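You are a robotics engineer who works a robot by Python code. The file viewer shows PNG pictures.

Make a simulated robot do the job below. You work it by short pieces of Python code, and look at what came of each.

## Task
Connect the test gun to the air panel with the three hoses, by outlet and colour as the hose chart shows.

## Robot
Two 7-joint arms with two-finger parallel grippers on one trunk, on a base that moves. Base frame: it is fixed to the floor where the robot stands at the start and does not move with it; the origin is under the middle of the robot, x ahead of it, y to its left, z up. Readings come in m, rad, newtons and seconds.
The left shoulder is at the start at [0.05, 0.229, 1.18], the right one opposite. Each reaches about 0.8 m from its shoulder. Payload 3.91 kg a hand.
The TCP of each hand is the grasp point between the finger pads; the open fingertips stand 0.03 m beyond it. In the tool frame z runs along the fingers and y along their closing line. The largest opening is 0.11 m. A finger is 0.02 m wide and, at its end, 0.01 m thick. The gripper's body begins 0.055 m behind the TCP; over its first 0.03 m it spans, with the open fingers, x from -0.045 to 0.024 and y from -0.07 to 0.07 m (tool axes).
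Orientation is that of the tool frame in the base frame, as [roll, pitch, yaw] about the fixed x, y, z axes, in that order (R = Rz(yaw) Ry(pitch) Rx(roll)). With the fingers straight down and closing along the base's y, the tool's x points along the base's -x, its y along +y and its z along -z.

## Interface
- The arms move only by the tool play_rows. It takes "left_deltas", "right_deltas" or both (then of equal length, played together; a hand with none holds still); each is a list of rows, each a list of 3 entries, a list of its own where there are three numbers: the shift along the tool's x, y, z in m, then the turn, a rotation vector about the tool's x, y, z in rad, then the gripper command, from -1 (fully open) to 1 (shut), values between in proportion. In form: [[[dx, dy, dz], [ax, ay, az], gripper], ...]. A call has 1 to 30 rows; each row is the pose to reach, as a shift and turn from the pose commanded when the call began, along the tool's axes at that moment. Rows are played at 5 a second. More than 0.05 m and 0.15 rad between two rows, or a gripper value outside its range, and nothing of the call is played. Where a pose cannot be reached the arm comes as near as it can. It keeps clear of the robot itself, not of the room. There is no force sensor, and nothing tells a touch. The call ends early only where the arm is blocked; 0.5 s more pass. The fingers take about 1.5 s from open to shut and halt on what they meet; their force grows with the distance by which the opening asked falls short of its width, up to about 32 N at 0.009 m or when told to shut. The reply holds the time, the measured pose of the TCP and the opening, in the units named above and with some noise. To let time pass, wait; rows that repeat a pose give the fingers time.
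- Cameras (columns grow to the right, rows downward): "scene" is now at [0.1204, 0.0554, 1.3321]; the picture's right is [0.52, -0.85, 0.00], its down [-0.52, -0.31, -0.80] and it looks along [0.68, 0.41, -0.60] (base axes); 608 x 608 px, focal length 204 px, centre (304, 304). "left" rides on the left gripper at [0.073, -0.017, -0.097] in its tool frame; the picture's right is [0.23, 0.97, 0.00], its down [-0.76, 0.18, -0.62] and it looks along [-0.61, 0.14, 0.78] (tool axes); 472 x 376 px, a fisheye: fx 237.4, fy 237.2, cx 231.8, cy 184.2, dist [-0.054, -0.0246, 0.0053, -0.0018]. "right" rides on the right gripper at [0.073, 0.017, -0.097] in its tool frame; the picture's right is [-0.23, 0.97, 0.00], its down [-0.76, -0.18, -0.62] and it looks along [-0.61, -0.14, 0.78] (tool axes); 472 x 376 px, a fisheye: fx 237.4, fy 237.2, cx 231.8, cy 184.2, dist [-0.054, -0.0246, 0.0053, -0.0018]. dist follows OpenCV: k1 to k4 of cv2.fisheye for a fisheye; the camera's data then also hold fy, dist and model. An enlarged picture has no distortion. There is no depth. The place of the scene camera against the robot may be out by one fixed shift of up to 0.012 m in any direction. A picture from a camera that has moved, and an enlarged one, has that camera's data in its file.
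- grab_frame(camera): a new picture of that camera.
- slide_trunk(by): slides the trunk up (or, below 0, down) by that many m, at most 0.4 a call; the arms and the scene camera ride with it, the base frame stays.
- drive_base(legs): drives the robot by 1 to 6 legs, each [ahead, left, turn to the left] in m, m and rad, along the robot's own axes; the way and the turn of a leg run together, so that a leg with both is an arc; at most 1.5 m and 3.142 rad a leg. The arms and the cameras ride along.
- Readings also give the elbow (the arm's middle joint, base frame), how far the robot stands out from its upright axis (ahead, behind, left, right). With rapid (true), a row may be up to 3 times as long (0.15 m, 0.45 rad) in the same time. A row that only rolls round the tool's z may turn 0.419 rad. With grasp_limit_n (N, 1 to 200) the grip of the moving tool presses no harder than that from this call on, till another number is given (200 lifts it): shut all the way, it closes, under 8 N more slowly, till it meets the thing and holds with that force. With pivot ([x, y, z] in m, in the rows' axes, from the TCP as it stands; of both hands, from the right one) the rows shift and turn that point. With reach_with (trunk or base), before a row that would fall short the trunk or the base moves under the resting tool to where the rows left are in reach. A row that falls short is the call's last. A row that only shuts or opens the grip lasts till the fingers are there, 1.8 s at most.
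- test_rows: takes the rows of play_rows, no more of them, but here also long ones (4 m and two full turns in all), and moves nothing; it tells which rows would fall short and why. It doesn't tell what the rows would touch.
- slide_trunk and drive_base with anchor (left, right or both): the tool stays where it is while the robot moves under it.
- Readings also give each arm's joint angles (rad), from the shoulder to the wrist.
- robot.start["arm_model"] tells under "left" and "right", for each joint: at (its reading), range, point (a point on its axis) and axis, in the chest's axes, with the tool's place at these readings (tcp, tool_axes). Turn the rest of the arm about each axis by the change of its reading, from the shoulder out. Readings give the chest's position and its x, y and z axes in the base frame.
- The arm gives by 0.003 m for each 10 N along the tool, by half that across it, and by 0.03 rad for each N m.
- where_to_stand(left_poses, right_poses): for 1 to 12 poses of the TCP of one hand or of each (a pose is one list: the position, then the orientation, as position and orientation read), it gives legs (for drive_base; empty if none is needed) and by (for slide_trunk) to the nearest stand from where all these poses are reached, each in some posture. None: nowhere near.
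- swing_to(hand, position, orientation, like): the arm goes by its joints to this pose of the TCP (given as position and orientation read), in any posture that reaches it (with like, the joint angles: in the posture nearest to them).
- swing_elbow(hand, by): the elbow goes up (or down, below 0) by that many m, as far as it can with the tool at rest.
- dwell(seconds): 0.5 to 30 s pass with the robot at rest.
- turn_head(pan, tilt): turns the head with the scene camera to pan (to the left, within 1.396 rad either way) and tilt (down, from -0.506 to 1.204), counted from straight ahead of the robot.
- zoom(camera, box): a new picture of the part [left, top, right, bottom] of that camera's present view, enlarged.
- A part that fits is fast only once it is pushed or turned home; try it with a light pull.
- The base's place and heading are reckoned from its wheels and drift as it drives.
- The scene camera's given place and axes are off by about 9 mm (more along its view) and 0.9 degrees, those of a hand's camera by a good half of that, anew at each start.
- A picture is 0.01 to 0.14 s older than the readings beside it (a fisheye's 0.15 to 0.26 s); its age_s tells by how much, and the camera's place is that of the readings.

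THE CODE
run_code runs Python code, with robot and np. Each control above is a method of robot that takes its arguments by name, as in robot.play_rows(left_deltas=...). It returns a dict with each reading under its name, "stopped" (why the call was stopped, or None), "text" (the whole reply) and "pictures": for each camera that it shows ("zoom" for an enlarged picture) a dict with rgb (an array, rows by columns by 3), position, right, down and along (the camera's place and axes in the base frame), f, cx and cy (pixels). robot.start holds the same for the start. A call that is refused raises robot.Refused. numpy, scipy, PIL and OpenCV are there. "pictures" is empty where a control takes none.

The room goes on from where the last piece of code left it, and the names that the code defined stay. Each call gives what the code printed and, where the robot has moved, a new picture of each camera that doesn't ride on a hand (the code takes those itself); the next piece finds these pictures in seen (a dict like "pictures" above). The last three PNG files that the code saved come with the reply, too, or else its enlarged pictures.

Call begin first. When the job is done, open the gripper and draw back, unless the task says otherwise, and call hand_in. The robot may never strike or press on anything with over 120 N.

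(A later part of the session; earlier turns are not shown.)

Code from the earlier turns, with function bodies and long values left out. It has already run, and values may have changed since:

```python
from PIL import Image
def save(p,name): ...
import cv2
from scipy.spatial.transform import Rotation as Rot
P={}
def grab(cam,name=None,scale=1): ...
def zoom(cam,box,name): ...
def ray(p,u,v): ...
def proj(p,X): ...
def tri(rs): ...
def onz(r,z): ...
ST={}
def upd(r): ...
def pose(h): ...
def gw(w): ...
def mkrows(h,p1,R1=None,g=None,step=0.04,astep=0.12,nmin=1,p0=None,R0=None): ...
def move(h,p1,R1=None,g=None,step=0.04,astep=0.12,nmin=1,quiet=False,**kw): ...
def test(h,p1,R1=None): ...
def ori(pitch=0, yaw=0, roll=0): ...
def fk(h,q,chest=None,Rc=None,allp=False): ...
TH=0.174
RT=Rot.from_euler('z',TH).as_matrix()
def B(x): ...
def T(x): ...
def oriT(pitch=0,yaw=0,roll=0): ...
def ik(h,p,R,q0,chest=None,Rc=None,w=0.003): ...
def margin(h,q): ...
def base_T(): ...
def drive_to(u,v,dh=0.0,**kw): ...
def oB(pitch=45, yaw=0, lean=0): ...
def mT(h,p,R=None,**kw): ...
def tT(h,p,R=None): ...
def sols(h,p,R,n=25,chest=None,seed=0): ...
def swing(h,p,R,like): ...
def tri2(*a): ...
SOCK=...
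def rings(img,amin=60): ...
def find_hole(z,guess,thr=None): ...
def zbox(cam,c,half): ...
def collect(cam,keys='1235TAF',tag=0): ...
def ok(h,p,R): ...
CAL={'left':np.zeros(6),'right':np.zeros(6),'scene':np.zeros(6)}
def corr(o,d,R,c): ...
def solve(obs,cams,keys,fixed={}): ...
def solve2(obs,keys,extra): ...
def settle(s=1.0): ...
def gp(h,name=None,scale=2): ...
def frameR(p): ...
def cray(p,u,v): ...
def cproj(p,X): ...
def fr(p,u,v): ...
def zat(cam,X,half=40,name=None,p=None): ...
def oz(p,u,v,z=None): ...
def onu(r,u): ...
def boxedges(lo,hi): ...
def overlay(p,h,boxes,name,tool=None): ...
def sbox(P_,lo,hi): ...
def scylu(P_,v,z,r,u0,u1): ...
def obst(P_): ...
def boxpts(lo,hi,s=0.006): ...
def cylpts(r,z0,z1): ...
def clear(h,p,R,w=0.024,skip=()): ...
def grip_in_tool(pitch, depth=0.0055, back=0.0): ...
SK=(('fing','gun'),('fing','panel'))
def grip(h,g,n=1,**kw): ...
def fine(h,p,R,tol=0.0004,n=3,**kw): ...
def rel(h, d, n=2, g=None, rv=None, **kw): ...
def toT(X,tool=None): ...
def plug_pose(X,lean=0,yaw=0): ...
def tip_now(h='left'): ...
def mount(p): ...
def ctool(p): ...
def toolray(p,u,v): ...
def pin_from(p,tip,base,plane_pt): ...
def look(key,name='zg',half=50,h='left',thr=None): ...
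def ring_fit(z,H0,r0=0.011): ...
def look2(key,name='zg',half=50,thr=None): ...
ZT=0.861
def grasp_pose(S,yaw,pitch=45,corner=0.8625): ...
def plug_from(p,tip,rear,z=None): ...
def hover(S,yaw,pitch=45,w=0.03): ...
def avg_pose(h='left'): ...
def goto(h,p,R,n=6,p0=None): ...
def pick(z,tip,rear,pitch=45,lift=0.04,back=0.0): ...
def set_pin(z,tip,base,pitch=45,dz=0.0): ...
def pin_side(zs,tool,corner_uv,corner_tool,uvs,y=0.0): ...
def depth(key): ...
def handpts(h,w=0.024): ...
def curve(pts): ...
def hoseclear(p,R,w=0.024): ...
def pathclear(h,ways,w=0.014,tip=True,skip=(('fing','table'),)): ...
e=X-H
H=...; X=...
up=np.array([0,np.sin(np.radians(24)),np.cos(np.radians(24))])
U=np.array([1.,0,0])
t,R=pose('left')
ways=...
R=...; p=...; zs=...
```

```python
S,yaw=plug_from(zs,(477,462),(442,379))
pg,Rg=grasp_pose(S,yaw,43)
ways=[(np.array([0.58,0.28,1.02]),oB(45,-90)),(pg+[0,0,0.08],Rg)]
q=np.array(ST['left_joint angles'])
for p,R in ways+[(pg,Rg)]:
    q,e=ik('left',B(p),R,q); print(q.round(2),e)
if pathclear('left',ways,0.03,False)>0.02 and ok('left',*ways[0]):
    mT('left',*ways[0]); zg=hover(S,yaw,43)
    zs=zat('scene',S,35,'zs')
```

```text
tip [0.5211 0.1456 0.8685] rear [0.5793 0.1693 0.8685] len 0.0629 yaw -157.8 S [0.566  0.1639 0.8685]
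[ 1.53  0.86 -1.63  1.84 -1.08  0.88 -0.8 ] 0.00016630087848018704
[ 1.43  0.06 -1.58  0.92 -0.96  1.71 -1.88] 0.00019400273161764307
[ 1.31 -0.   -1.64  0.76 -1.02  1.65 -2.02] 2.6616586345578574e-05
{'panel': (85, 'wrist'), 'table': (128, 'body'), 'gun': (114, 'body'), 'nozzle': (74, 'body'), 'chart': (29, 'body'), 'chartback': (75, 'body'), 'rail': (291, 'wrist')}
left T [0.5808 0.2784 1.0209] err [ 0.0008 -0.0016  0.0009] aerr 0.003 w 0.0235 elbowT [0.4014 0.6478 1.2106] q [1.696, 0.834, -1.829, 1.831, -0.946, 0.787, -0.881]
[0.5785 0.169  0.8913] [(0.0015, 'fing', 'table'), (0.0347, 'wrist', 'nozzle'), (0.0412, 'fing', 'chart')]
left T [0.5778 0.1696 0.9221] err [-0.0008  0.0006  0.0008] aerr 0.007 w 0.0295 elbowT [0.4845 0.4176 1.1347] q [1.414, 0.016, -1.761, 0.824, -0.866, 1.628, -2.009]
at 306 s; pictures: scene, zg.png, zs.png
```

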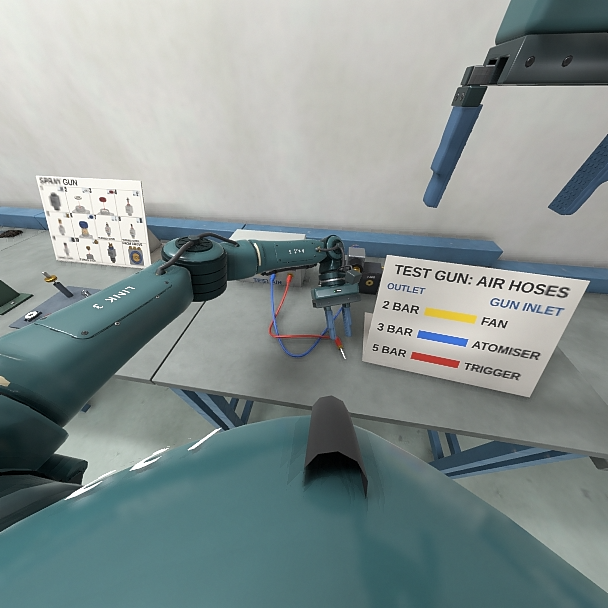

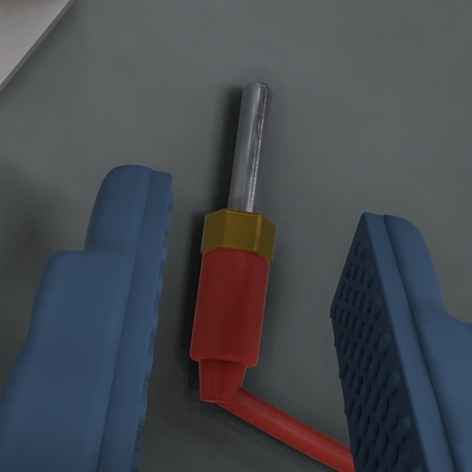

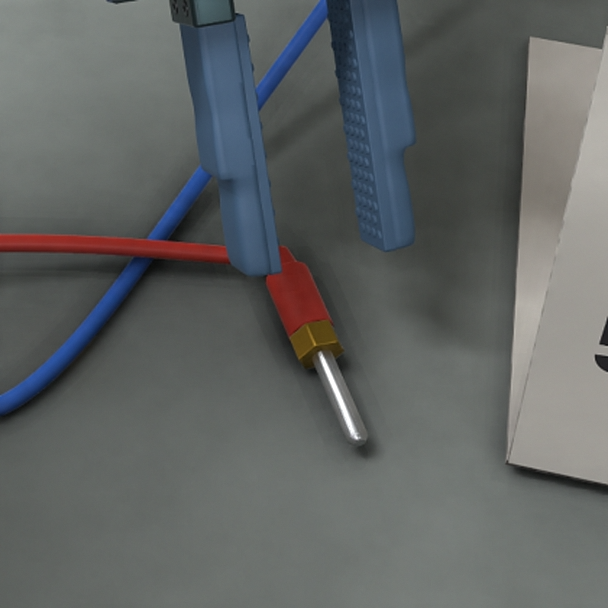

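```python
print(tri([cray(zg,256,96),cray(zs,357,435)]))
print(tri([cray(zg,241,213),cray(zs,323,356)]))
print(tri([cray(zg,218,398),cray(zs,281,256)]))
print(tri([cray(zg,241,209),cray(zs,322,353)]))
plug_from(zg,(258,82),(224,354))
```

```text
(array([0.5228, 0.1462, 0.8704]), [0.001, 0.001])
(array([0.5462, 0.1564, 0.8723]), [0.0013, 0.0013])
(array([0.5805, 0.1709, 0.8717]), [0.0006, 0.0006])
(array([0.546 , 0.1565, 0.874 ]), [0.0018, 0.0018])
tip [0.519  0.1439 0.8685] rear [0.5718 0.167  0.8685] len 0.0576 yaw -156.3 S [0.5634 0.1633 0.8685]
at 306 s; pictures: none, as the robot has not moved
```

```python
zg,zs=pick(zg,(258,82),(224,354),43,0.045,0.001)
```

```text
tip [0.519  0.1439 0.8685] rear [0.5718 0.167  0.8685] len 0.0576 yaw -156.3 S [0.5634 0.1633 0.8685]
goto err mm [ 0.44  0.   -0.98] aerr 0.0026
at grasp err mm [ 1.44 -0.92  0.29]
left width 0.0126
width 0.0126
at 318 s; pictures: scene, zg0.png, zg.png, zs.png
```

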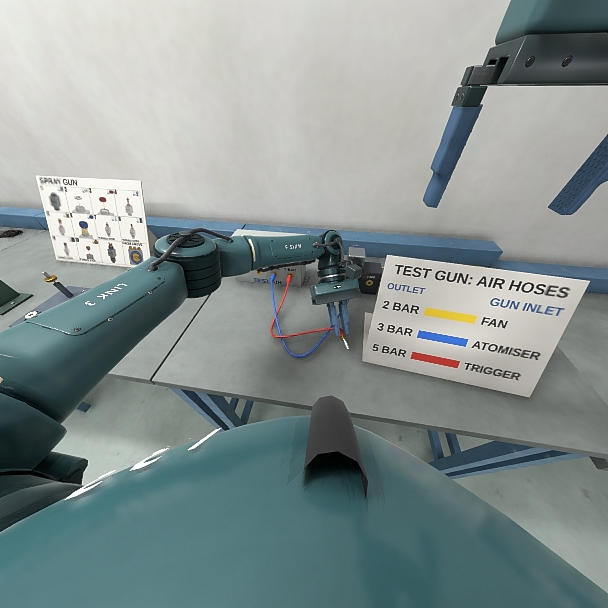

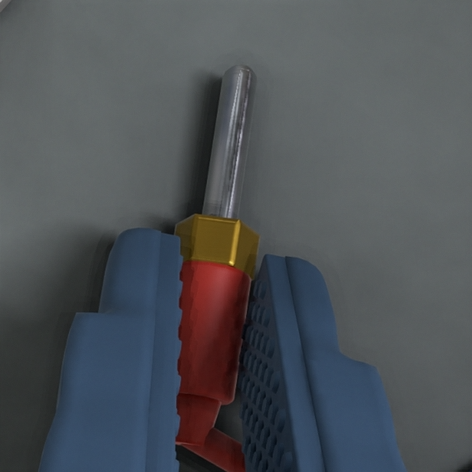

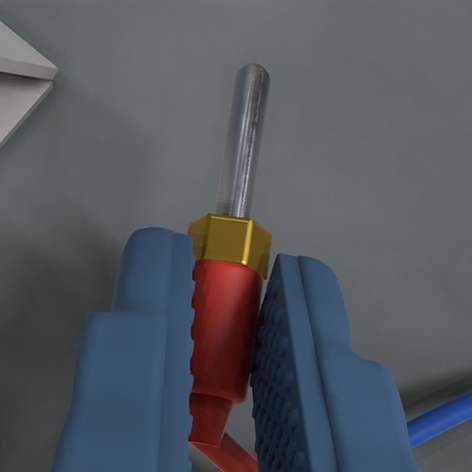

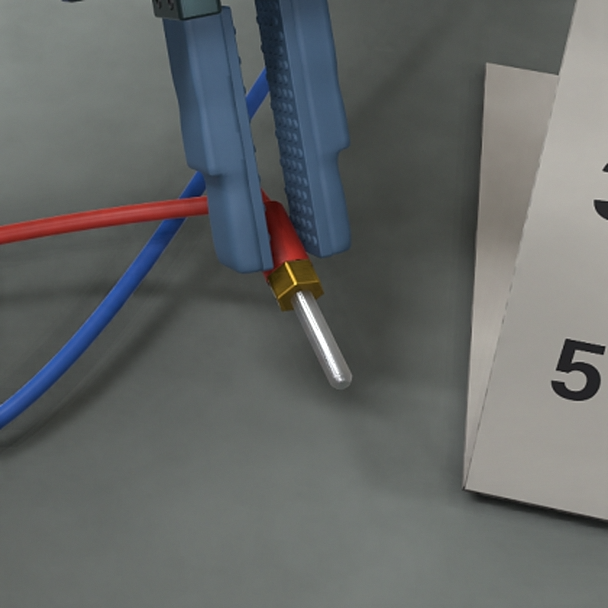

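```python
set_pin(zg,(252,82),(233,218),43,0.0)
ways=[plug_pose([0.565,0.18,0.925],0,-125),plug_pose([0.61,0.18,0.93],0,-90),plug_pose([0.70,0.19,0.93],5,-45),plug_pose([0.75,0.195,0.92],10,-12),plug_pose(SOCK['T']+[-0.022,0,0],10)]
if pathclear('left',ways)>0.012:
    for p,R in ways[:3]:
        if not ok('left',p,R): break
        mT('left',p,R,step=0.01,astep=0.06)
    settle(); zs=zat('scene',[0.62,0.27,0.88],75,'zs')
```

```text
[array([ 0.0288, -0.0011,  0.058 ]), array([ 0.0107, -0.0008,  0.0411])]
pin dir [ 0.7313 -0.0117  0.682 ] finger corner behind tip centre 0.03280295221668677
{'chart': (33, 'body'), 'nozzle': (53, 'fing'), 'panel': (55, 'wrist'), 'chartback': (71, 'body'), 'gun': (55, 'fing'), 'table': (86, 'body'), 'rail': (275, 'fing'), 'tip': (22, 'tip')}
left T [0.6005 0.2301 0.9486] err [ 0.0017 -0.0002  0.0008] aerr 0.006 w 0.0126 elbowT [0.4663 0.5438 1.1559] q [1.478, 0.433, -1.742, 1.276, -0.812, 1.246, -1.553]
left T [0.6062 0.2406 0.9528] err [-0.0027  0.      0.    ] aerr 0.006 w 0.0126 elbowT [0.4367 0.6019 1.1818] q [1.592, 0.646, -1.894, 1.66, -0.972, 0.679, -0.922]
left T [0.659  0.234  0.9527] err [ 0.0012  0.0005 -0.0001] aerr 0.007 w 0.0126 elbowT [0.4287 0.5972 1.1098] q [1.272, 0.627, -1.489, 1.763, -2.075, 0.801, 0.487]
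at 328 s; pictures: scene, zs.png
```

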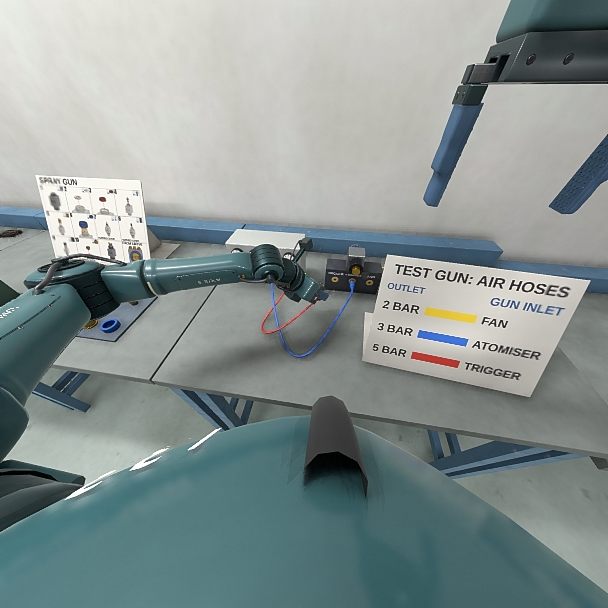

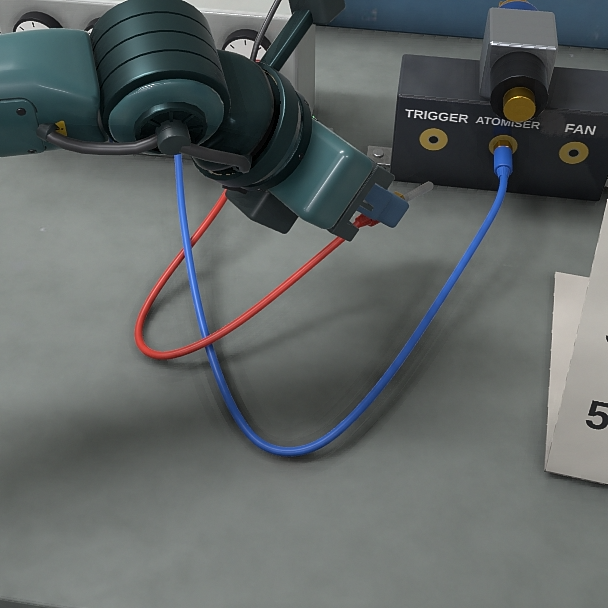

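```python
r=upd(robot.swing_elbow(hand='left',by=0.08)); print(ST['left_joint angles'],T(ST['left_elbow']))
for p,R in ways[3:]:
    if not ok('left',p,R): break
    mT('left',p,R,step=0.01,astep=0.05)
settle(); RR0=0.01106; X,H=look2('T',thr=0.5); zs=zat('scene',[0.62,0.27,0.88],75,'zs')
```

```text
[1.59, 0.592, -1.904, 1.761, -2.016, 0.553, 0.686] [0.4433 0.586  1.1855]
left T [0.6914 0.2099 0.942 ] err [ 0.     -0.0005 -0.0006] aerr 0.008 w 0.0126 elbowT [0.4677 0.5358 1.141 ] q [1.442, 0.415, -1.738, 1.676, -2.433, 0.956, 1.445]
left T [0.6977 0.1921 0.9351] err [0.0008 0.     0.0015] aerr 0.008 w 0.0126 elbowT [0.4786 0.497  1.1302] q [1.403, 0.278, -1.71, 1.58, -2.496, 1.147, 1.637]
hole [0.7795 0.188  0.91  ] map [0.7795 0.1893 0.911 ] tip [0.7562 0.188  0.9116] dir [ 1.     -0.0004 -0.0044] tip-hole mm [-23.28   0.02   1.67]
  ring n 90 r 0.01114 H [0.7788 0.1884 0.9113] tip-hole mm [-22.63  -0.37   0.35]
at 335 s; pictures: scene, zg.png, zs.png
```

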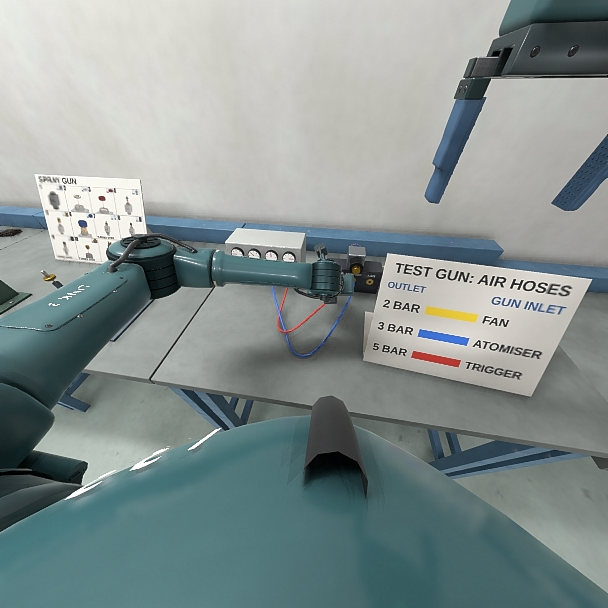

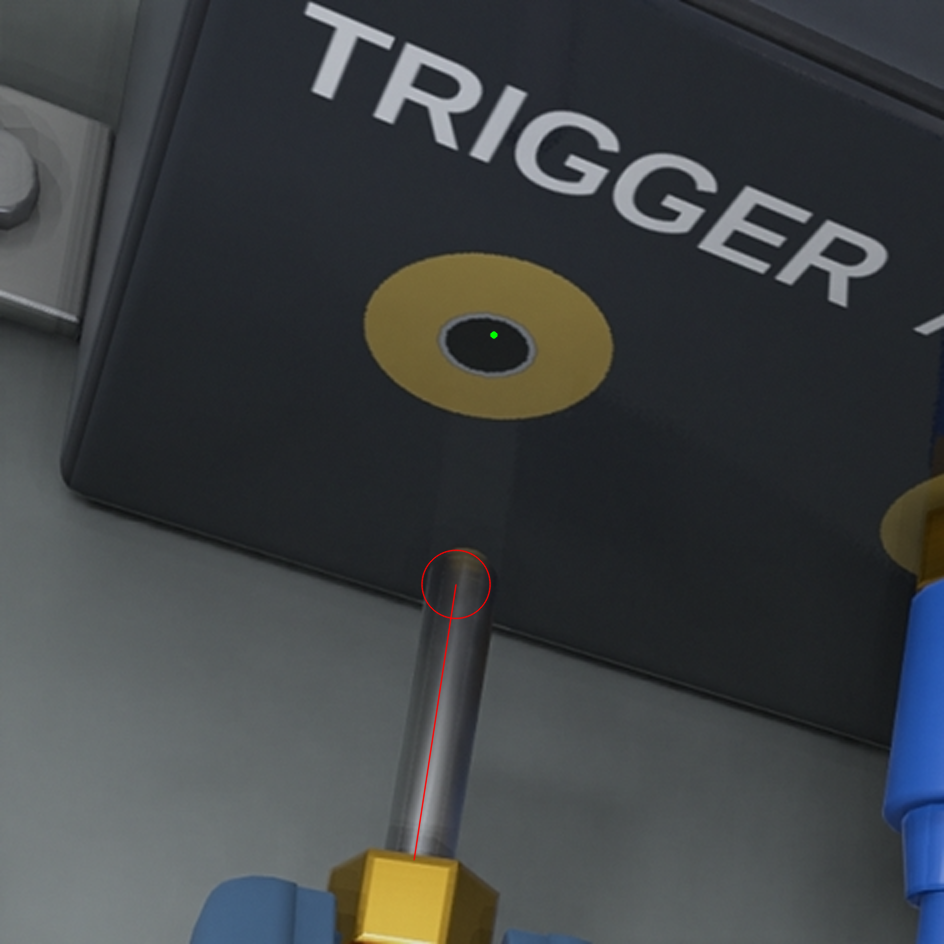

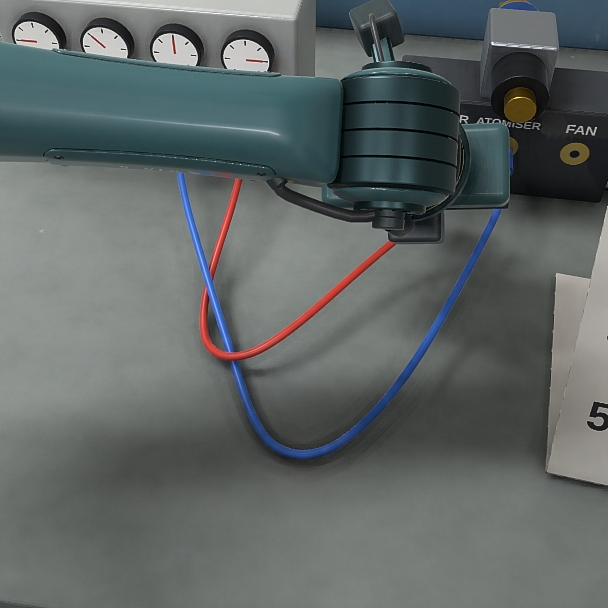

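```python
set_pin(P['zg'],(230,291.5),(210.5,427),43,0.0)
rel('left',[0.0155,0.0007,-0.0005],6); settle(0.7); X,H=look2('T','zg1',thr=0.5)
e=X-H
if abs(e[1])<0.0015 and abs(e[2])<0.0015:
    rel('left',[0,-e[1]*0.8,-e[2]*0.7],2); rel('left',[0.011,0,0],6); settle(0.7); X,H=look2('T','zg2',thr=0.5); print(ST['left_joint angles'])
```

```text
[array([ 0.0289, -0.0007,  0.0581]), array([ 0.0109, -0.0005,  0.0413])]
pin dir [ 0.7313 -0.0075  0.682 ] finger corner behind tip centre 0.032941006967369
no hole found; tip [0.7717 0.191  0.9104] dir [ 1.      0.0013 -0.0058] tip-map mm [-7.76  1.71 -0.53]
  ring n 84 r 0.01104 H [0.7797 0.1906 0.9113] tip-hole mm [-7.92  0.35 -0.87]
no hole found; tip [0.7813 0.1903 0.9116] dir [ 1.      0.0005 -0.0005] tip-map mm [1.81 1.06 0.63]
  ring n 83 r 0.01121 H [0.7785 0.19   0.9115] tip-hole mm [2.79 0.27 0.06]
[1.401, 0.255, -1.7, 1.473, -2.47, 1.084, 1.571]
at 339 s; pictures: scene, zg1.png, zg2.png
```

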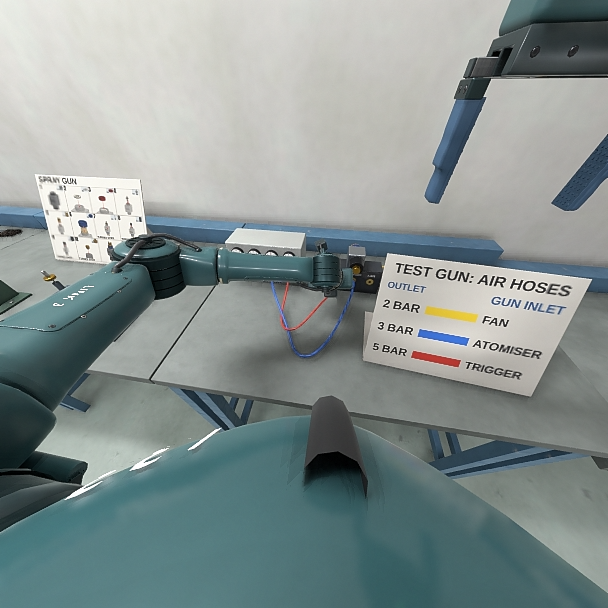

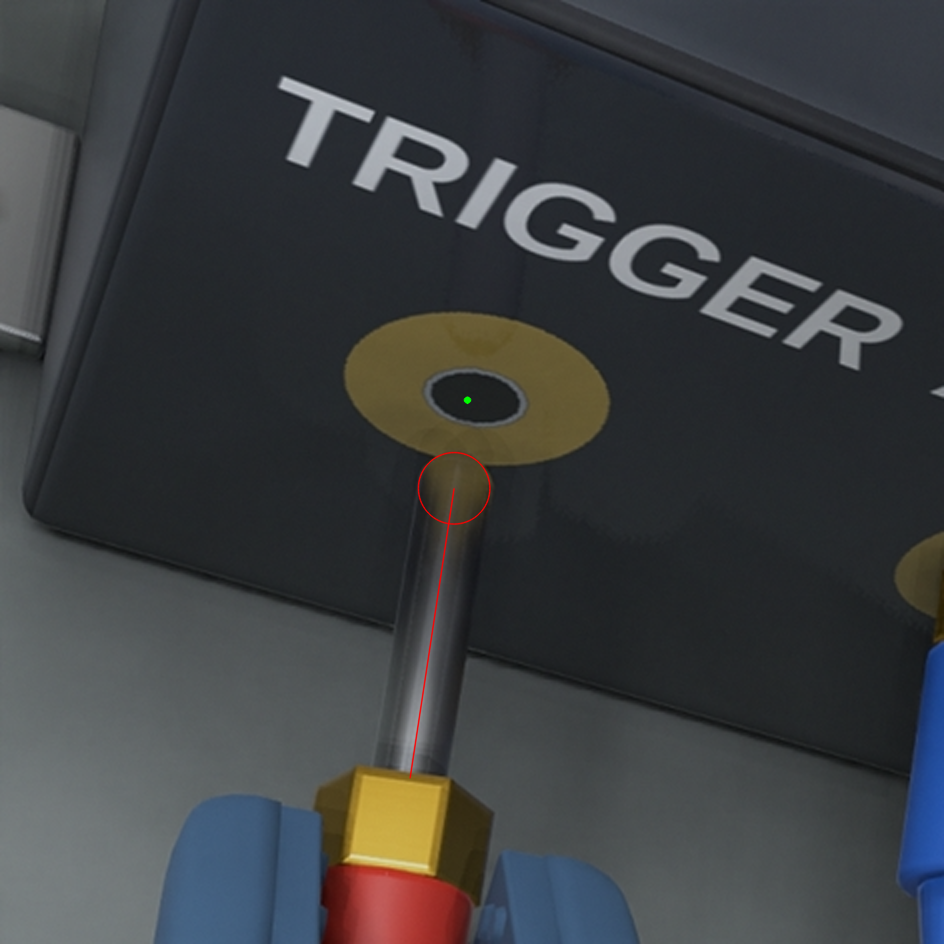

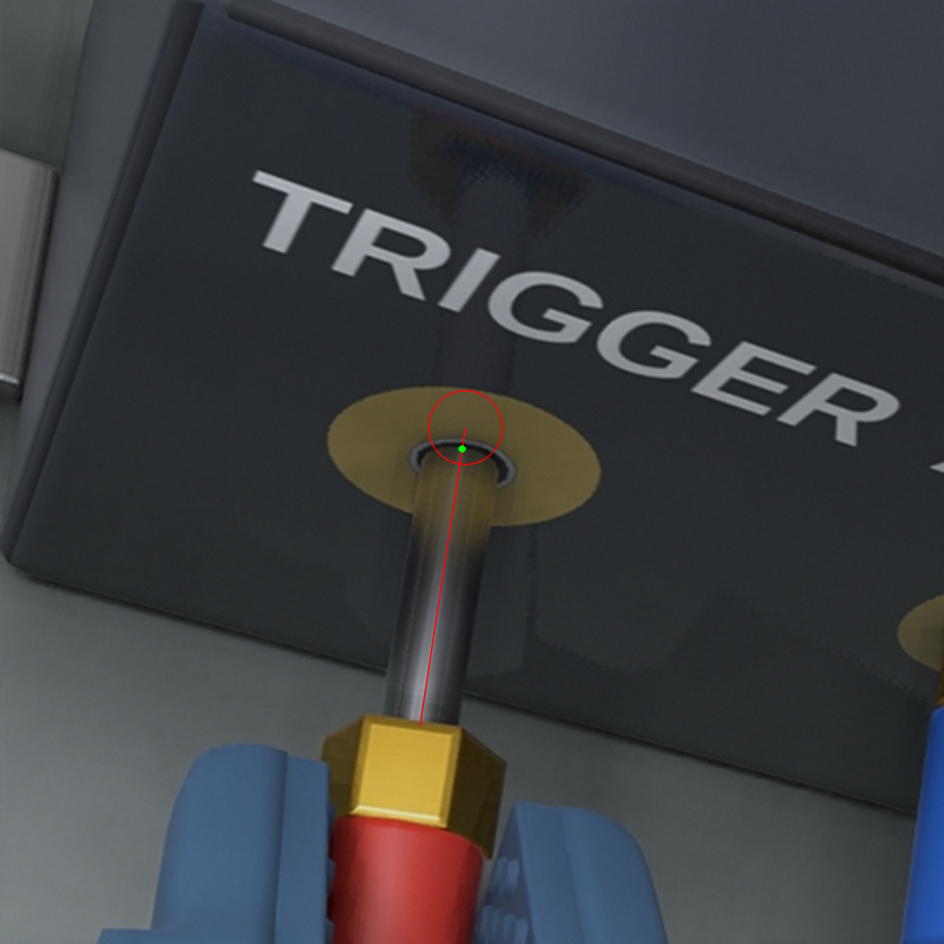

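```python
up=np.array([0,np.sin(np.radians(10)),np.cos(np.radians(10))])
rel('left',U*0.011,6); settle(0.5); depth('T')
rel('left',U*0.010-up*0.0005,6); settle(0.5); depth('T'); look2('T','zg1',40,0.5)
rel('left',U*0.006-up*0.0003,4); settle(0.5); depth('T')
rel('left',U*0.003,3); settle(0.5); depth('T'); look2('T','zg2',40,0.5)
rel('left',U*0.003,3); settle(0.5); depth('T'); look2('T','zg3',40,0.5)
```

```text
depth mm 12.7 lat [ 0.5 -0.5] dir [ 1.      0.0026 -0.0072] w 0.0126
depth mm 16.9 lat [-0.5 -2.8] dir [ 0.9998  0.0003 -0.0195] w 0.0126
no hole found; tip [0.7961 0.188  0.9076] dir [ 0.9998  0.0011 -0.0198] tip-map mm [16.6  -1.26 -3.33]
  ring n 83 r 0.01104 H [0.7796 0.1887 0.9093] tip-hole mm [16.53 -0.72 -1.64]
depth mm 22.4 lat [ 0.3 -2. ] dir [ 0.9998 -0.0008 -0.0203] w 0.0126
depth mm 26.3 lat [ 0.  -1.6] dir [ 0.9997 -0.0011 -0.0227] w 0.0126
no hole found; tip [0.8059 0.1893 0.9099] dir [ 0.9998 -0.0006 -0.0222] tip-map mm [26.4   0.05 -1.09]
  ring n 32 r 0.01066 H [0.7812 0.1883 0.9056] tip-hole mm [24.7   0.98  4.26]
depth mm 27.3 lat [-0.8 -1.4] dir [ 0.9997 -0.0013 -0.0262] w 0.0126
no hole found; tip [0.8056 0.1883 0.9096] dir [ 0.9996 -0.0018 -0.0268] tip-map mm [26.1  -0.95 -1.39]
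no ring
at 348 s; pictures: scene, zg1.png, zg2.png, zg3.png
```

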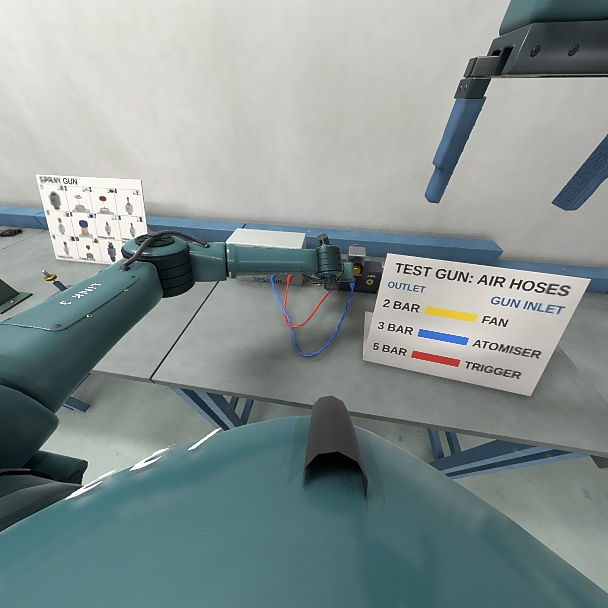

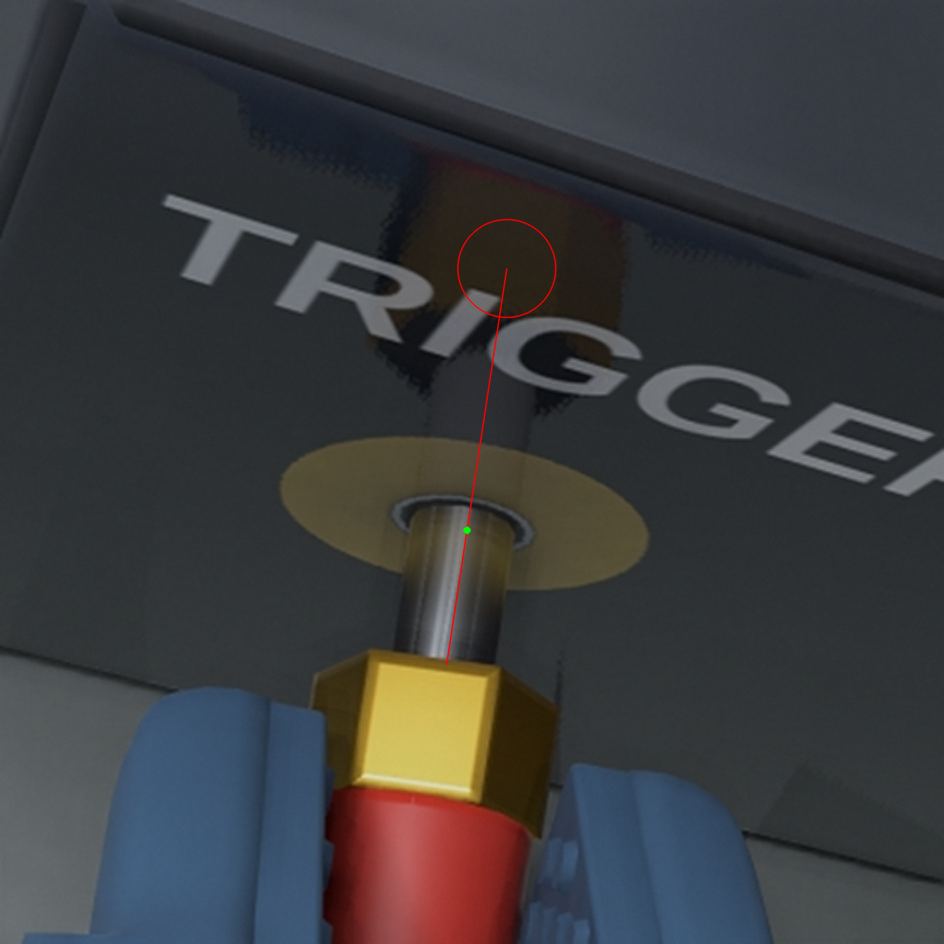

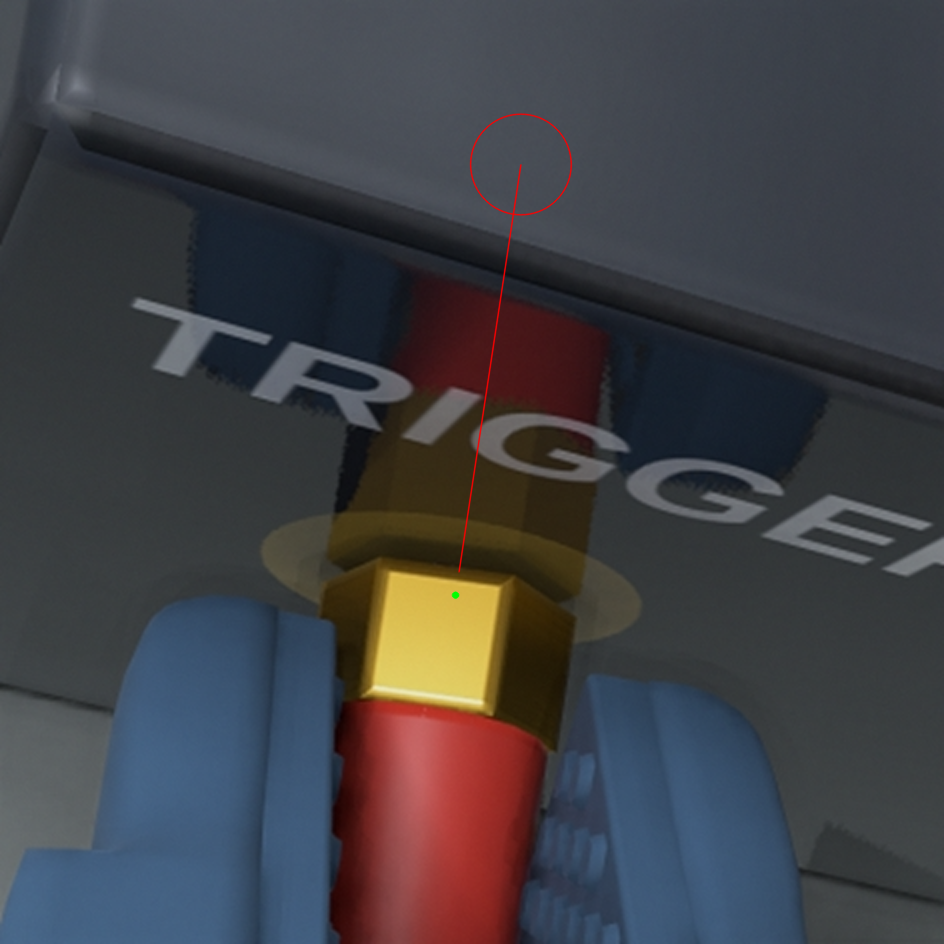

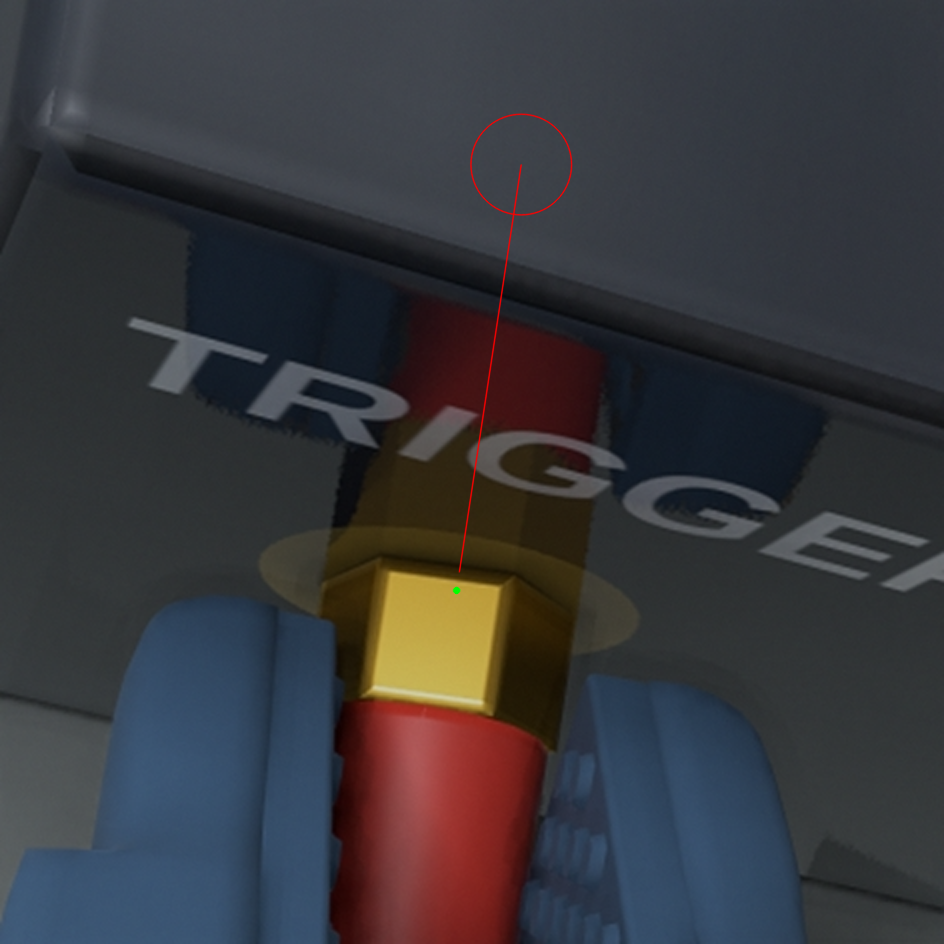

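```python
rel('left',U*0.0015,2); settle(0.5); depth('T')
rel('left',-U*0.0095+up*0.0003,4); settle(0.5); depth('T')
rel('left',-U*0.002,2); settle(0.5); depth('T')
rel('left',U*0.0015,2); grip('left',gw(0.026)); settle(0.5); depth('T'); look2('T','zg1',40,0.5)
t,R=pose('left'); p=T(t)
ways=[(p-U*0.02+up*0.025,R),(p-U*0.04+up*0.06+[0,0.02,0],R),(np.array([0.64,0.29,1.05]),oB(45,-15,5)),(np.array([0.60,0.48,1.15]),oB(45,-30))]
if pathclear('left',ways,0.026,False,SK)>0.005:
    for p,R in ways: mT('left',p,R,step=0.02,astep=0.06,quiet=True)
    settle(); zs=zat('scene',[0.66,0.27,0.88],70,'zs'); print(ST['left_joint angles'])
```

```text
depth mm 28.0 lat [-0.6 -1.3] dir [ 0.9996 -0.0017 -0.0294] w 0.0126
depth mm 27.7 lat [-0.3 -1.2] dir [ 0.9999 -0.0008 -0.011 ] w 0.0126
depth mm 27.8 lat [-0.3 -0.9] dir [ 1.     -0.0033 -0.0077] w 0.0126
left width 0.0268
depth mm 28.5 lat [ 1.5 -0.7] dir [ 1.      0.0037 -0.008 ] w 0.0268
no hole found; tip [0.8076 0.1915 0.911 ] dir [ 1.      0.0035 -0.0081] tip-map mm [28.12  2.26 -0.  ]
no ring
{'nozzle': (19, 'body'), 'table': (39, 'fing'), 'gun': (62, 'body'), 'chart': (63, 'body'), 'panel': (65, 'body'), 'chartback': (87, 'body'), 'rail': (224, 'fing')}
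[1.859, 1.365, -1.545, 2.093, -1.552, 1.038, 0.264]
at 360 s; pictures: scene, zg1.png, zs.png
```

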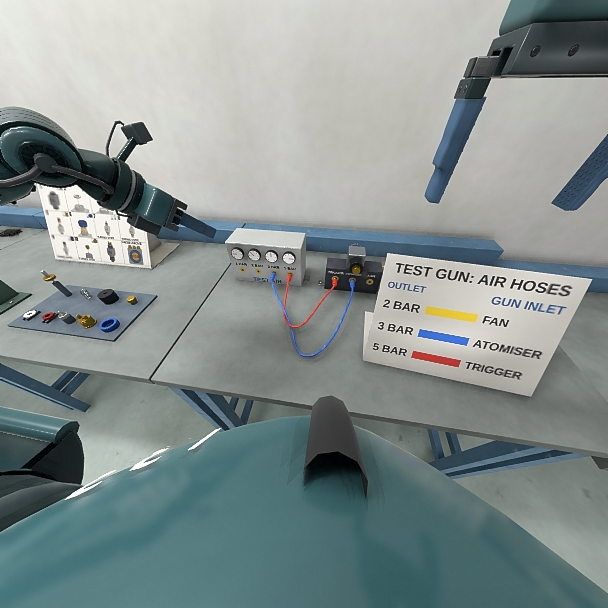

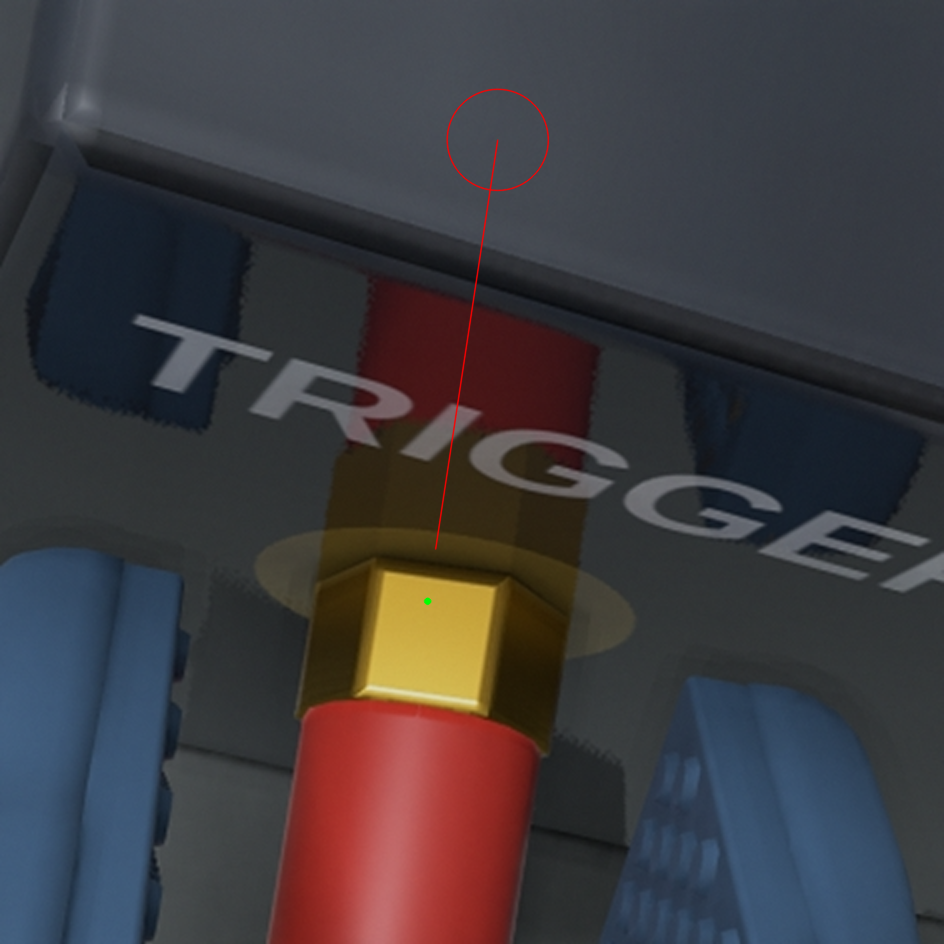

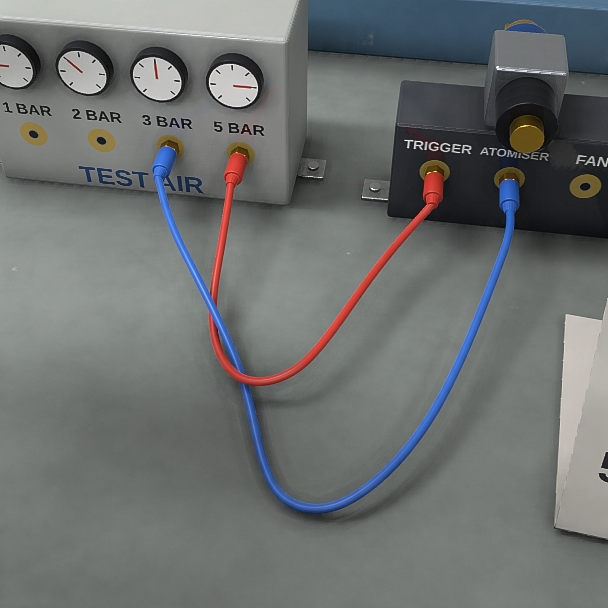

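```python
mT('left',[0.50,0.50,1.33],oB(60,-20)); upd(robot.turn_head(pan=0.7,tilt=0.7)); settle()
s=gp('scene','sL',1.5)
def topview(p,u0,u1,v0,v1,res=0.001,z=None,name='top.png'):
    z=ZT if z is None else z
    us=np.arange(u1,u0,-res); vs=np.arange(v1,v0,-res); UU,VV=np.meshgrid(us,vs,indexing='ij')
    Q=np.stack([UU,VV,np.full_like(UU,z)],-1)@RT.T; R=frameR(p); c=CAL[p['cam']]
    D=(Q-(p['position']+R@c[:3]))@(R@Rot.from_rotvec(-c[3:]).as_matrix()@R.T).T
    x,y,zz=D@p['right'],D@p['down'],D@p['along']
    if p.get('model')=='fisheye':
        r=np.hypot(x,y); t=np.arctan2(r,zz); k=p['dist']; td=t*(1+k[0]*t**2+k[1]*t**4+k[2]*t**6+k[3]*t**8); mx=p['cx']+p['f']*td*x/r; my=p['cy']+p['fy']*td*y/r
    else: mx=p['cx']+p['f']*x/zz; my=p['cy']+p['f']*y/zz
    im=cv2.remap(np.asarray(p['rgb']).astype(np.uint8),mx.astype(np.float32),my.astype(np.float32),cv2.INTER_CUBIC)
    for a in np.arange(np.ceil(u0*10)/10,u1,0.1):
        i=int(round((u1-a)/res)); im[max(i,0):i+1,::4]=(255,255,255); cv2.putText(im,'%.1f'%a,(2,i-2),0,0.45,(255,255,0),1)
    for a in np.arange(np.ceil(v0*10)/10,v1,0.1):
        j=int(round((v1-a)/res)); im[::4,max(j,0):j+1]=(255,255,255); cv2.putText(im,'%.1f'%a,(j+2,12),0,0.45,(255,255,0),1)
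    Image.fromarray(im).save(name)
topview(s,0.35,1.1,0.05,1.25,0.0012)
```

```text
left T [0.4993 0.4997 1.3333] err [-0.0007 -0.0003  0.0033] aerr 0.006 w 0.0268 elbowT [0.2218 0.7366 1.2223] q [2.162, 1.445, -1.159, 2.162, -1.388, 1.398, 0.506]
at 364 s; pictures: scene, sL.png, top.png
```

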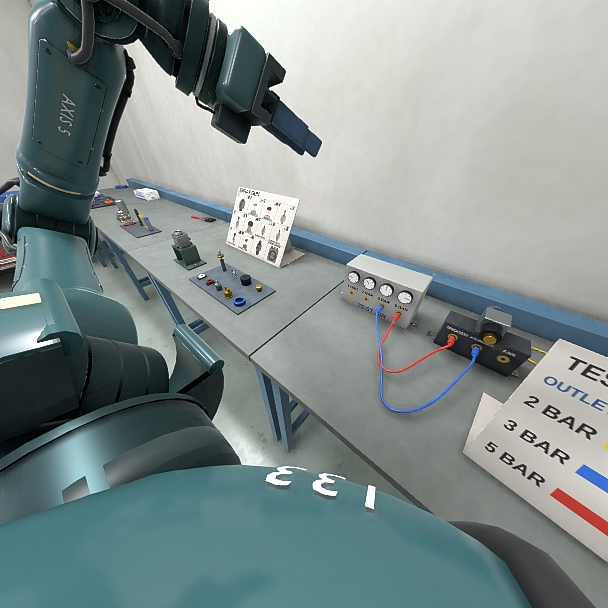

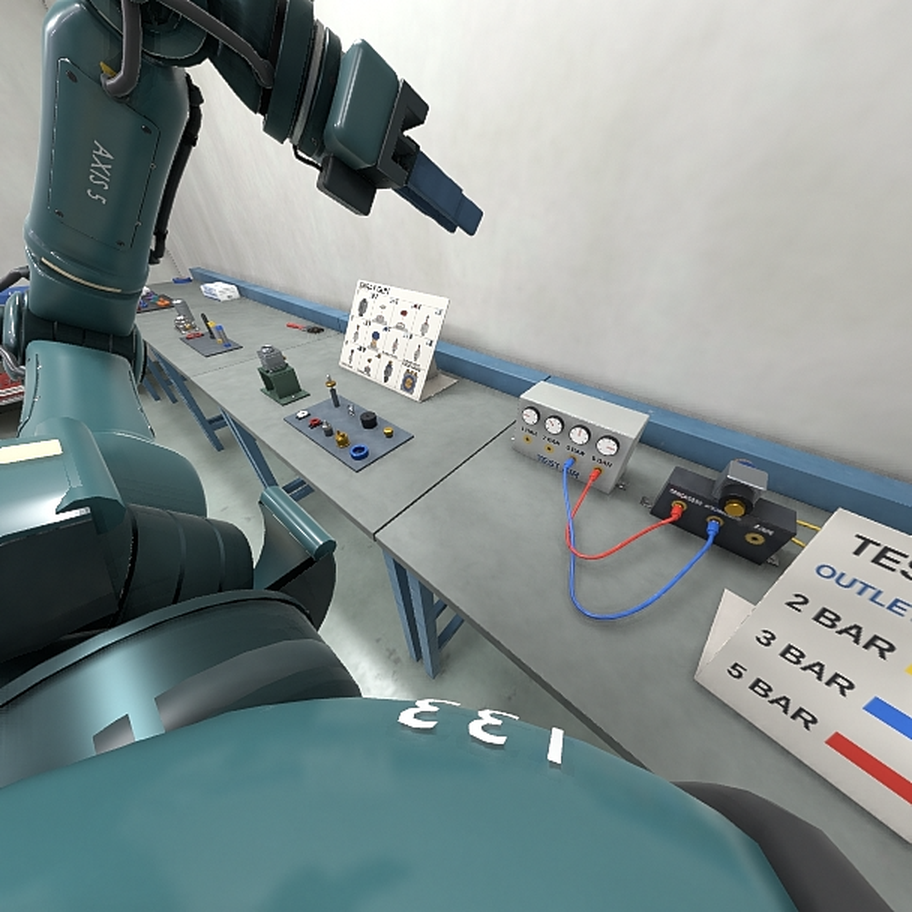

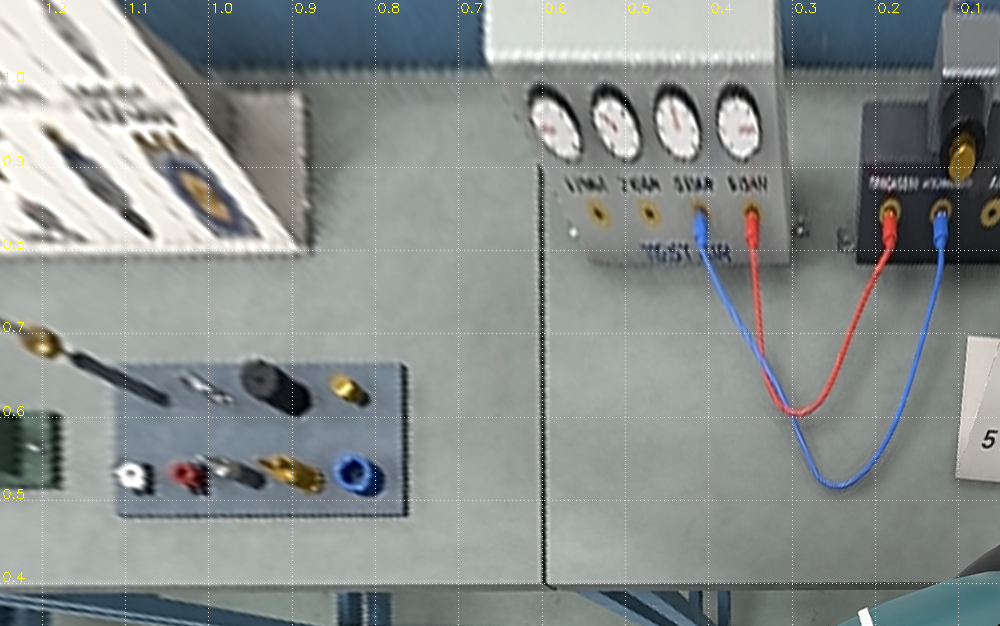

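```python
def chestfor(u,v,dh,z):
    return B([u,v,z]),Rot.from_euler('z',TH+np.radians(dh)).as_matrix()
def armclear(pts):
    seg=np.vstack([np.linspace(T(pts[1]),T(pts[3]),15),np.linspace(T(pts[3]),T(pts[5]),25)])
    d=obst(seg); return {k:round((d[k].min()-0.055)*1000) for k in('chart','nozzle','table')}
q0=np.array([1.9,0.5,-2.0,1.0,-1.0,1.3,-2.0])
print(ST['right_joint angles'],T(pose('right')[0]))
for (u,v,dh,z) in [(0.17,-0.02,25,1.18),(0.17,-0.02,25,1.26),(0.17,0.0,35,1.26),(0.19,0.0,35,1.24),(0.17,0.02,45,1.24)]:
    ch,Rc=chestfor(u,v,dh,z)
    for pitch in (5,15):
        best=None
        for q3 in (-2.4,-2.0,-1.6):
            q,e=ik('right',B([0.88,-0.25,0.893]),oriT(pitch,0),np.array([1.7,0.3,q3,1.0,-0.6,1.3,-2.0]),ch,Rc)
            pts=fk('right',q,ch,Rc,True)[2]
            print((u,v,dh,z),pitch,q.round(2),'%.4f'%e,T(pts[3]).round(2),armclear(pts))
```

```text
[2.358, 0.653, -1.623, 1.719, -0.873, 1.881, -1.979] [0.4887 0.0527 1.2777]
(0.17, -0.02, 25, 1.18) 5 [ 1.8   0.83 -2.53  0.94 -0.95  0.99 -2.82] 0.0000 [ 0.6  -0.32  1.21] {'chart': 47, 'nozzle': 312, 'table': 166}
(0.17, -0.02, 25, 1.18) 5 [ 1.72  0.89 -2.32  0.94 -1.12  1.06 -2.78] 0.0000 [ 0.6  -0.33  1.2 ] {'chart': 39, 'nozzle': 312, 'table': 166}
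(0.17, -0.02, 25, 1.18) 5 [ 1.62  0.93 -2.07  0.94 -1.3   1.14 -2.74] 0.0000 [ 0.59 -0.34  1.18] {'chart': 31, 'nozzle': 312, 'table': 166}
(0.17, -0.02, 25, 1.18) 15 [ 1.89  0.92 -2.56  1.17 -1.19  0.78 -2.61] 0.0001 [ 0.59 -0.34  1.23] {'chart': 46, 'nozzle': 310, 'table': 161}
(0.17, -0.02, 25, 1.18) 15 [ 1.81  0.98 -2.38  1.17 -1.33  0.85 -2.58] 0.0001 [ 0.58 -0.36  1.21] {'chart': 41, 'nozzle': 310, 'table': 161}
(0.17, -0.02, 25, 1.18) 15 [ 1.65  1.04 -2.08  1.17 -1.5   0.96 -2.56] 0.0001 [ 0.58 -0.37  1.18] {'chart': 33, 'nozzle': 310, 'table': 161}
(0.17, -0.02, 25, 1.26) 5 [ 1.55  0.75 -2.46  0.76 -0.86  0.89 -2.91] 0.0001 [ 0.61 -0.29  1.24] {'chart': 61, 'nozzle': 312, 'table': 166}
(0.17, -0.02, 25, 1.26) 5 [ 1.49  0.8  -2.28  0.76 -1.03  0.94 -2.86] 0.0000 [ 0.61 -0.3   1.23] {'chart': 55, 'nozzle': 312, 'table': 166}
(0.17, -0.02, 25, 1.26) 5 [ 1.42  0.83 -2.07  0.76 -1.21  1.   -2.83] 0.0000 [ 0.6  -0.31  1.22] {'chart': 47, 'nozzle': 312, 'table': 166}
(0.17, -0.02, 25, 1.26) 15 [ 1.66  0.83 -2.56  1.02 -1.06  0.62 -2.68] 0.0000 [ 0.6  -0.32  1.26] {'chart': 62, 'nozzle': 310, 'table': 161}
(0.17, -0.02, 25, 1.26) 15 [ 1.59  0.89 -2.38  1.02 -1.23  0.69 -2.64] 0.0001 [ 0.6  -0.33  1.25] {'chart': 57, 'nozzle': 310, 'table': 161}
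(0.17, -0.02, 25, 1.26) 15 [ 1.48  0.94 -2.13  1.02 -1.41  0.78 -2.6 ] 0.0001 [ 0.59 -0.34  1.23] {'chart': 49, 'nozzle': 310, 'table': 161}
(0.17, 0.0, 35, 1.26) 5 [ 1.67  1.09 -2.55  0.97 -0.95  0.82 -2.89] 0.0001 [ 0.62 -0.29  1.26] {'chart': 77, 'nozzle': 312, 'table': 166}
(0.17, 0.0, 35, 1.26) 5 [ 1.56  1.14 -2.32  0.97 -1.12  0.88 -2.84] 0.0001 [ 0.62 -0.3   1.25] {'chart': 68, 'nozzle': 312, 'table': 166}
(0.17, 0.0, 35, 1.26) 5 [ 1.42  1.18 -2.05  0.97 -1.27  0.95 -2.8 ] 0.0000 [ 0.61 -0.31  1.23] {'chart': 59, 'nozzle': 312, 'table': 166}
(0.17, 0.0, 35, 1.26) 15 [ 1.74  1.2  -2.56  1.18 -1.27  0.62 -2.64] 0.0001 [ 0.61 -0.32  1.26] {'chart': 66, 'nozzle': 310, 'table': 161}
(0.17, 0.0, 35, 1.26) 15 [ 1.64  1.24 -2.38  1.18 -1.37  0.68 -2.61] 0.0001 [ 0.6  -0.33  1.25] {'chart': 60, 'nozzle': 310, 'table': 161}
(0.17, 0.0, 35, 1.26) 15 [ 1.44  1.29 -2.06  1.18 -1.5   0.76 -2.6 ] 0.0001 [ 0.59 -0.34  1.24] {'chart': 52, 'nozzle': 310, 'table': 161}
(0.19, 0.0, 35, 1.24) 5 [ 1.81  1.2  -2.56  1.15 -1.15  0.86 -2.75] 0.0001 [ 0.63 -0.32  1.25] {'chart': 78, 'nozzle': 312, 'table': 166}
(0.19, 0.0, 35, 1.24) 5 [ 1.68  1.25 -2.33  1.15 -1.28  0.92 -2.72] 0.0001 [ 0.62 -0.33  1.24] {'chart': 70, 'nozzle': 312, 'table': 166}
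(0.19, 0.0, 35, 1.24) 5 [ 1.48  1.29 -2.03  1.15 -1.4   0.99 -2.7 ] 0.0001 [ 0.61 -0.34  1.22] {'chart': 61, 'nozzle': 312, 'table': 166}
(0.19, 0.0, 35, 1.24) 15 [ 1.88  1.31 -2.56  1.33 -1.48  0.71 -2.51] 0.0001 [ 0.61 -0.35  1.25] {'chart': 64, 'nozzle': 310, 'table': 161}
(0.19, 0.0, 35, 1.24) 15 [ 1.69  1.36 -2.3   1.33 -1.56  0.77 -2.51] 0.0001 [ 0.6  -0.36  1.24] {'chart': 58, 'nozzle': 310, 'table': 161}
(0.19, 0.0, 35, 1.24) 15 [ 1.46  1.39 -2.    1.33 -1.63  0.83 -2.51] 0.0001 [ 0.59 -0.36  1.22] {'chart': 52, 'nozzle': 310, 'table': 161}
(0.17, 0.02, 45, 1.24) 5 [ 1.8   1.52 -2.42  1.11 -1.28  0.94 -2.85] 0.0001 [ 0.61 -0.3   1.23] {'chart': 58, 'nozzle': 312, 'table': 166}
(0.17, 0.02, 45, 1.24) 5 [ 1.58  1.53 -2.18  1.11 -1.3   0.96 -2.84] 0.0001 [ 0.61 -0.3   1.23] {'chart': 56, 'nozzle': 312, 'table': 166}
(0.17, 0.02, 45, 1.24) 5 [ 1.37  1.53 -1.95  1.11 -1.32  0.97 -2.84] 0.0001 [ 0.61 -0.31  1.23] {'chart': 54, 'nozzle': 312, 'table': 166}
(0.17, 0.02, 45, 1.24) 15 [ 1.69  1.64 -2.25  1.29 -1.54  0.8  -2.67] 0.0001 [ 0.58 -0.33  1.23] {'chart': 42, 'nozzle': 310, 'table': 160}
(0.17, 0.02, 45, 1.24) 15 [ 1.52  1.63 -2.09  1.29 -1.52  0.78 -2.67] 0.0001 [ 0.58 -0.33  1.23] {'chart': 44, 'nozzle': 310, 'table': 161}
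(0.17, 0.02, 45, 1.24) 15 [ 1.33  1.63 -1.93  1.29 -1.51  0.77 -2.67] 0.0001 [ 0.59 -0.33  1.23] {'chart': 46, 'nozzle': 310, 'table': 161}
at 364 s; pictures: none, as the robot has not moved
```

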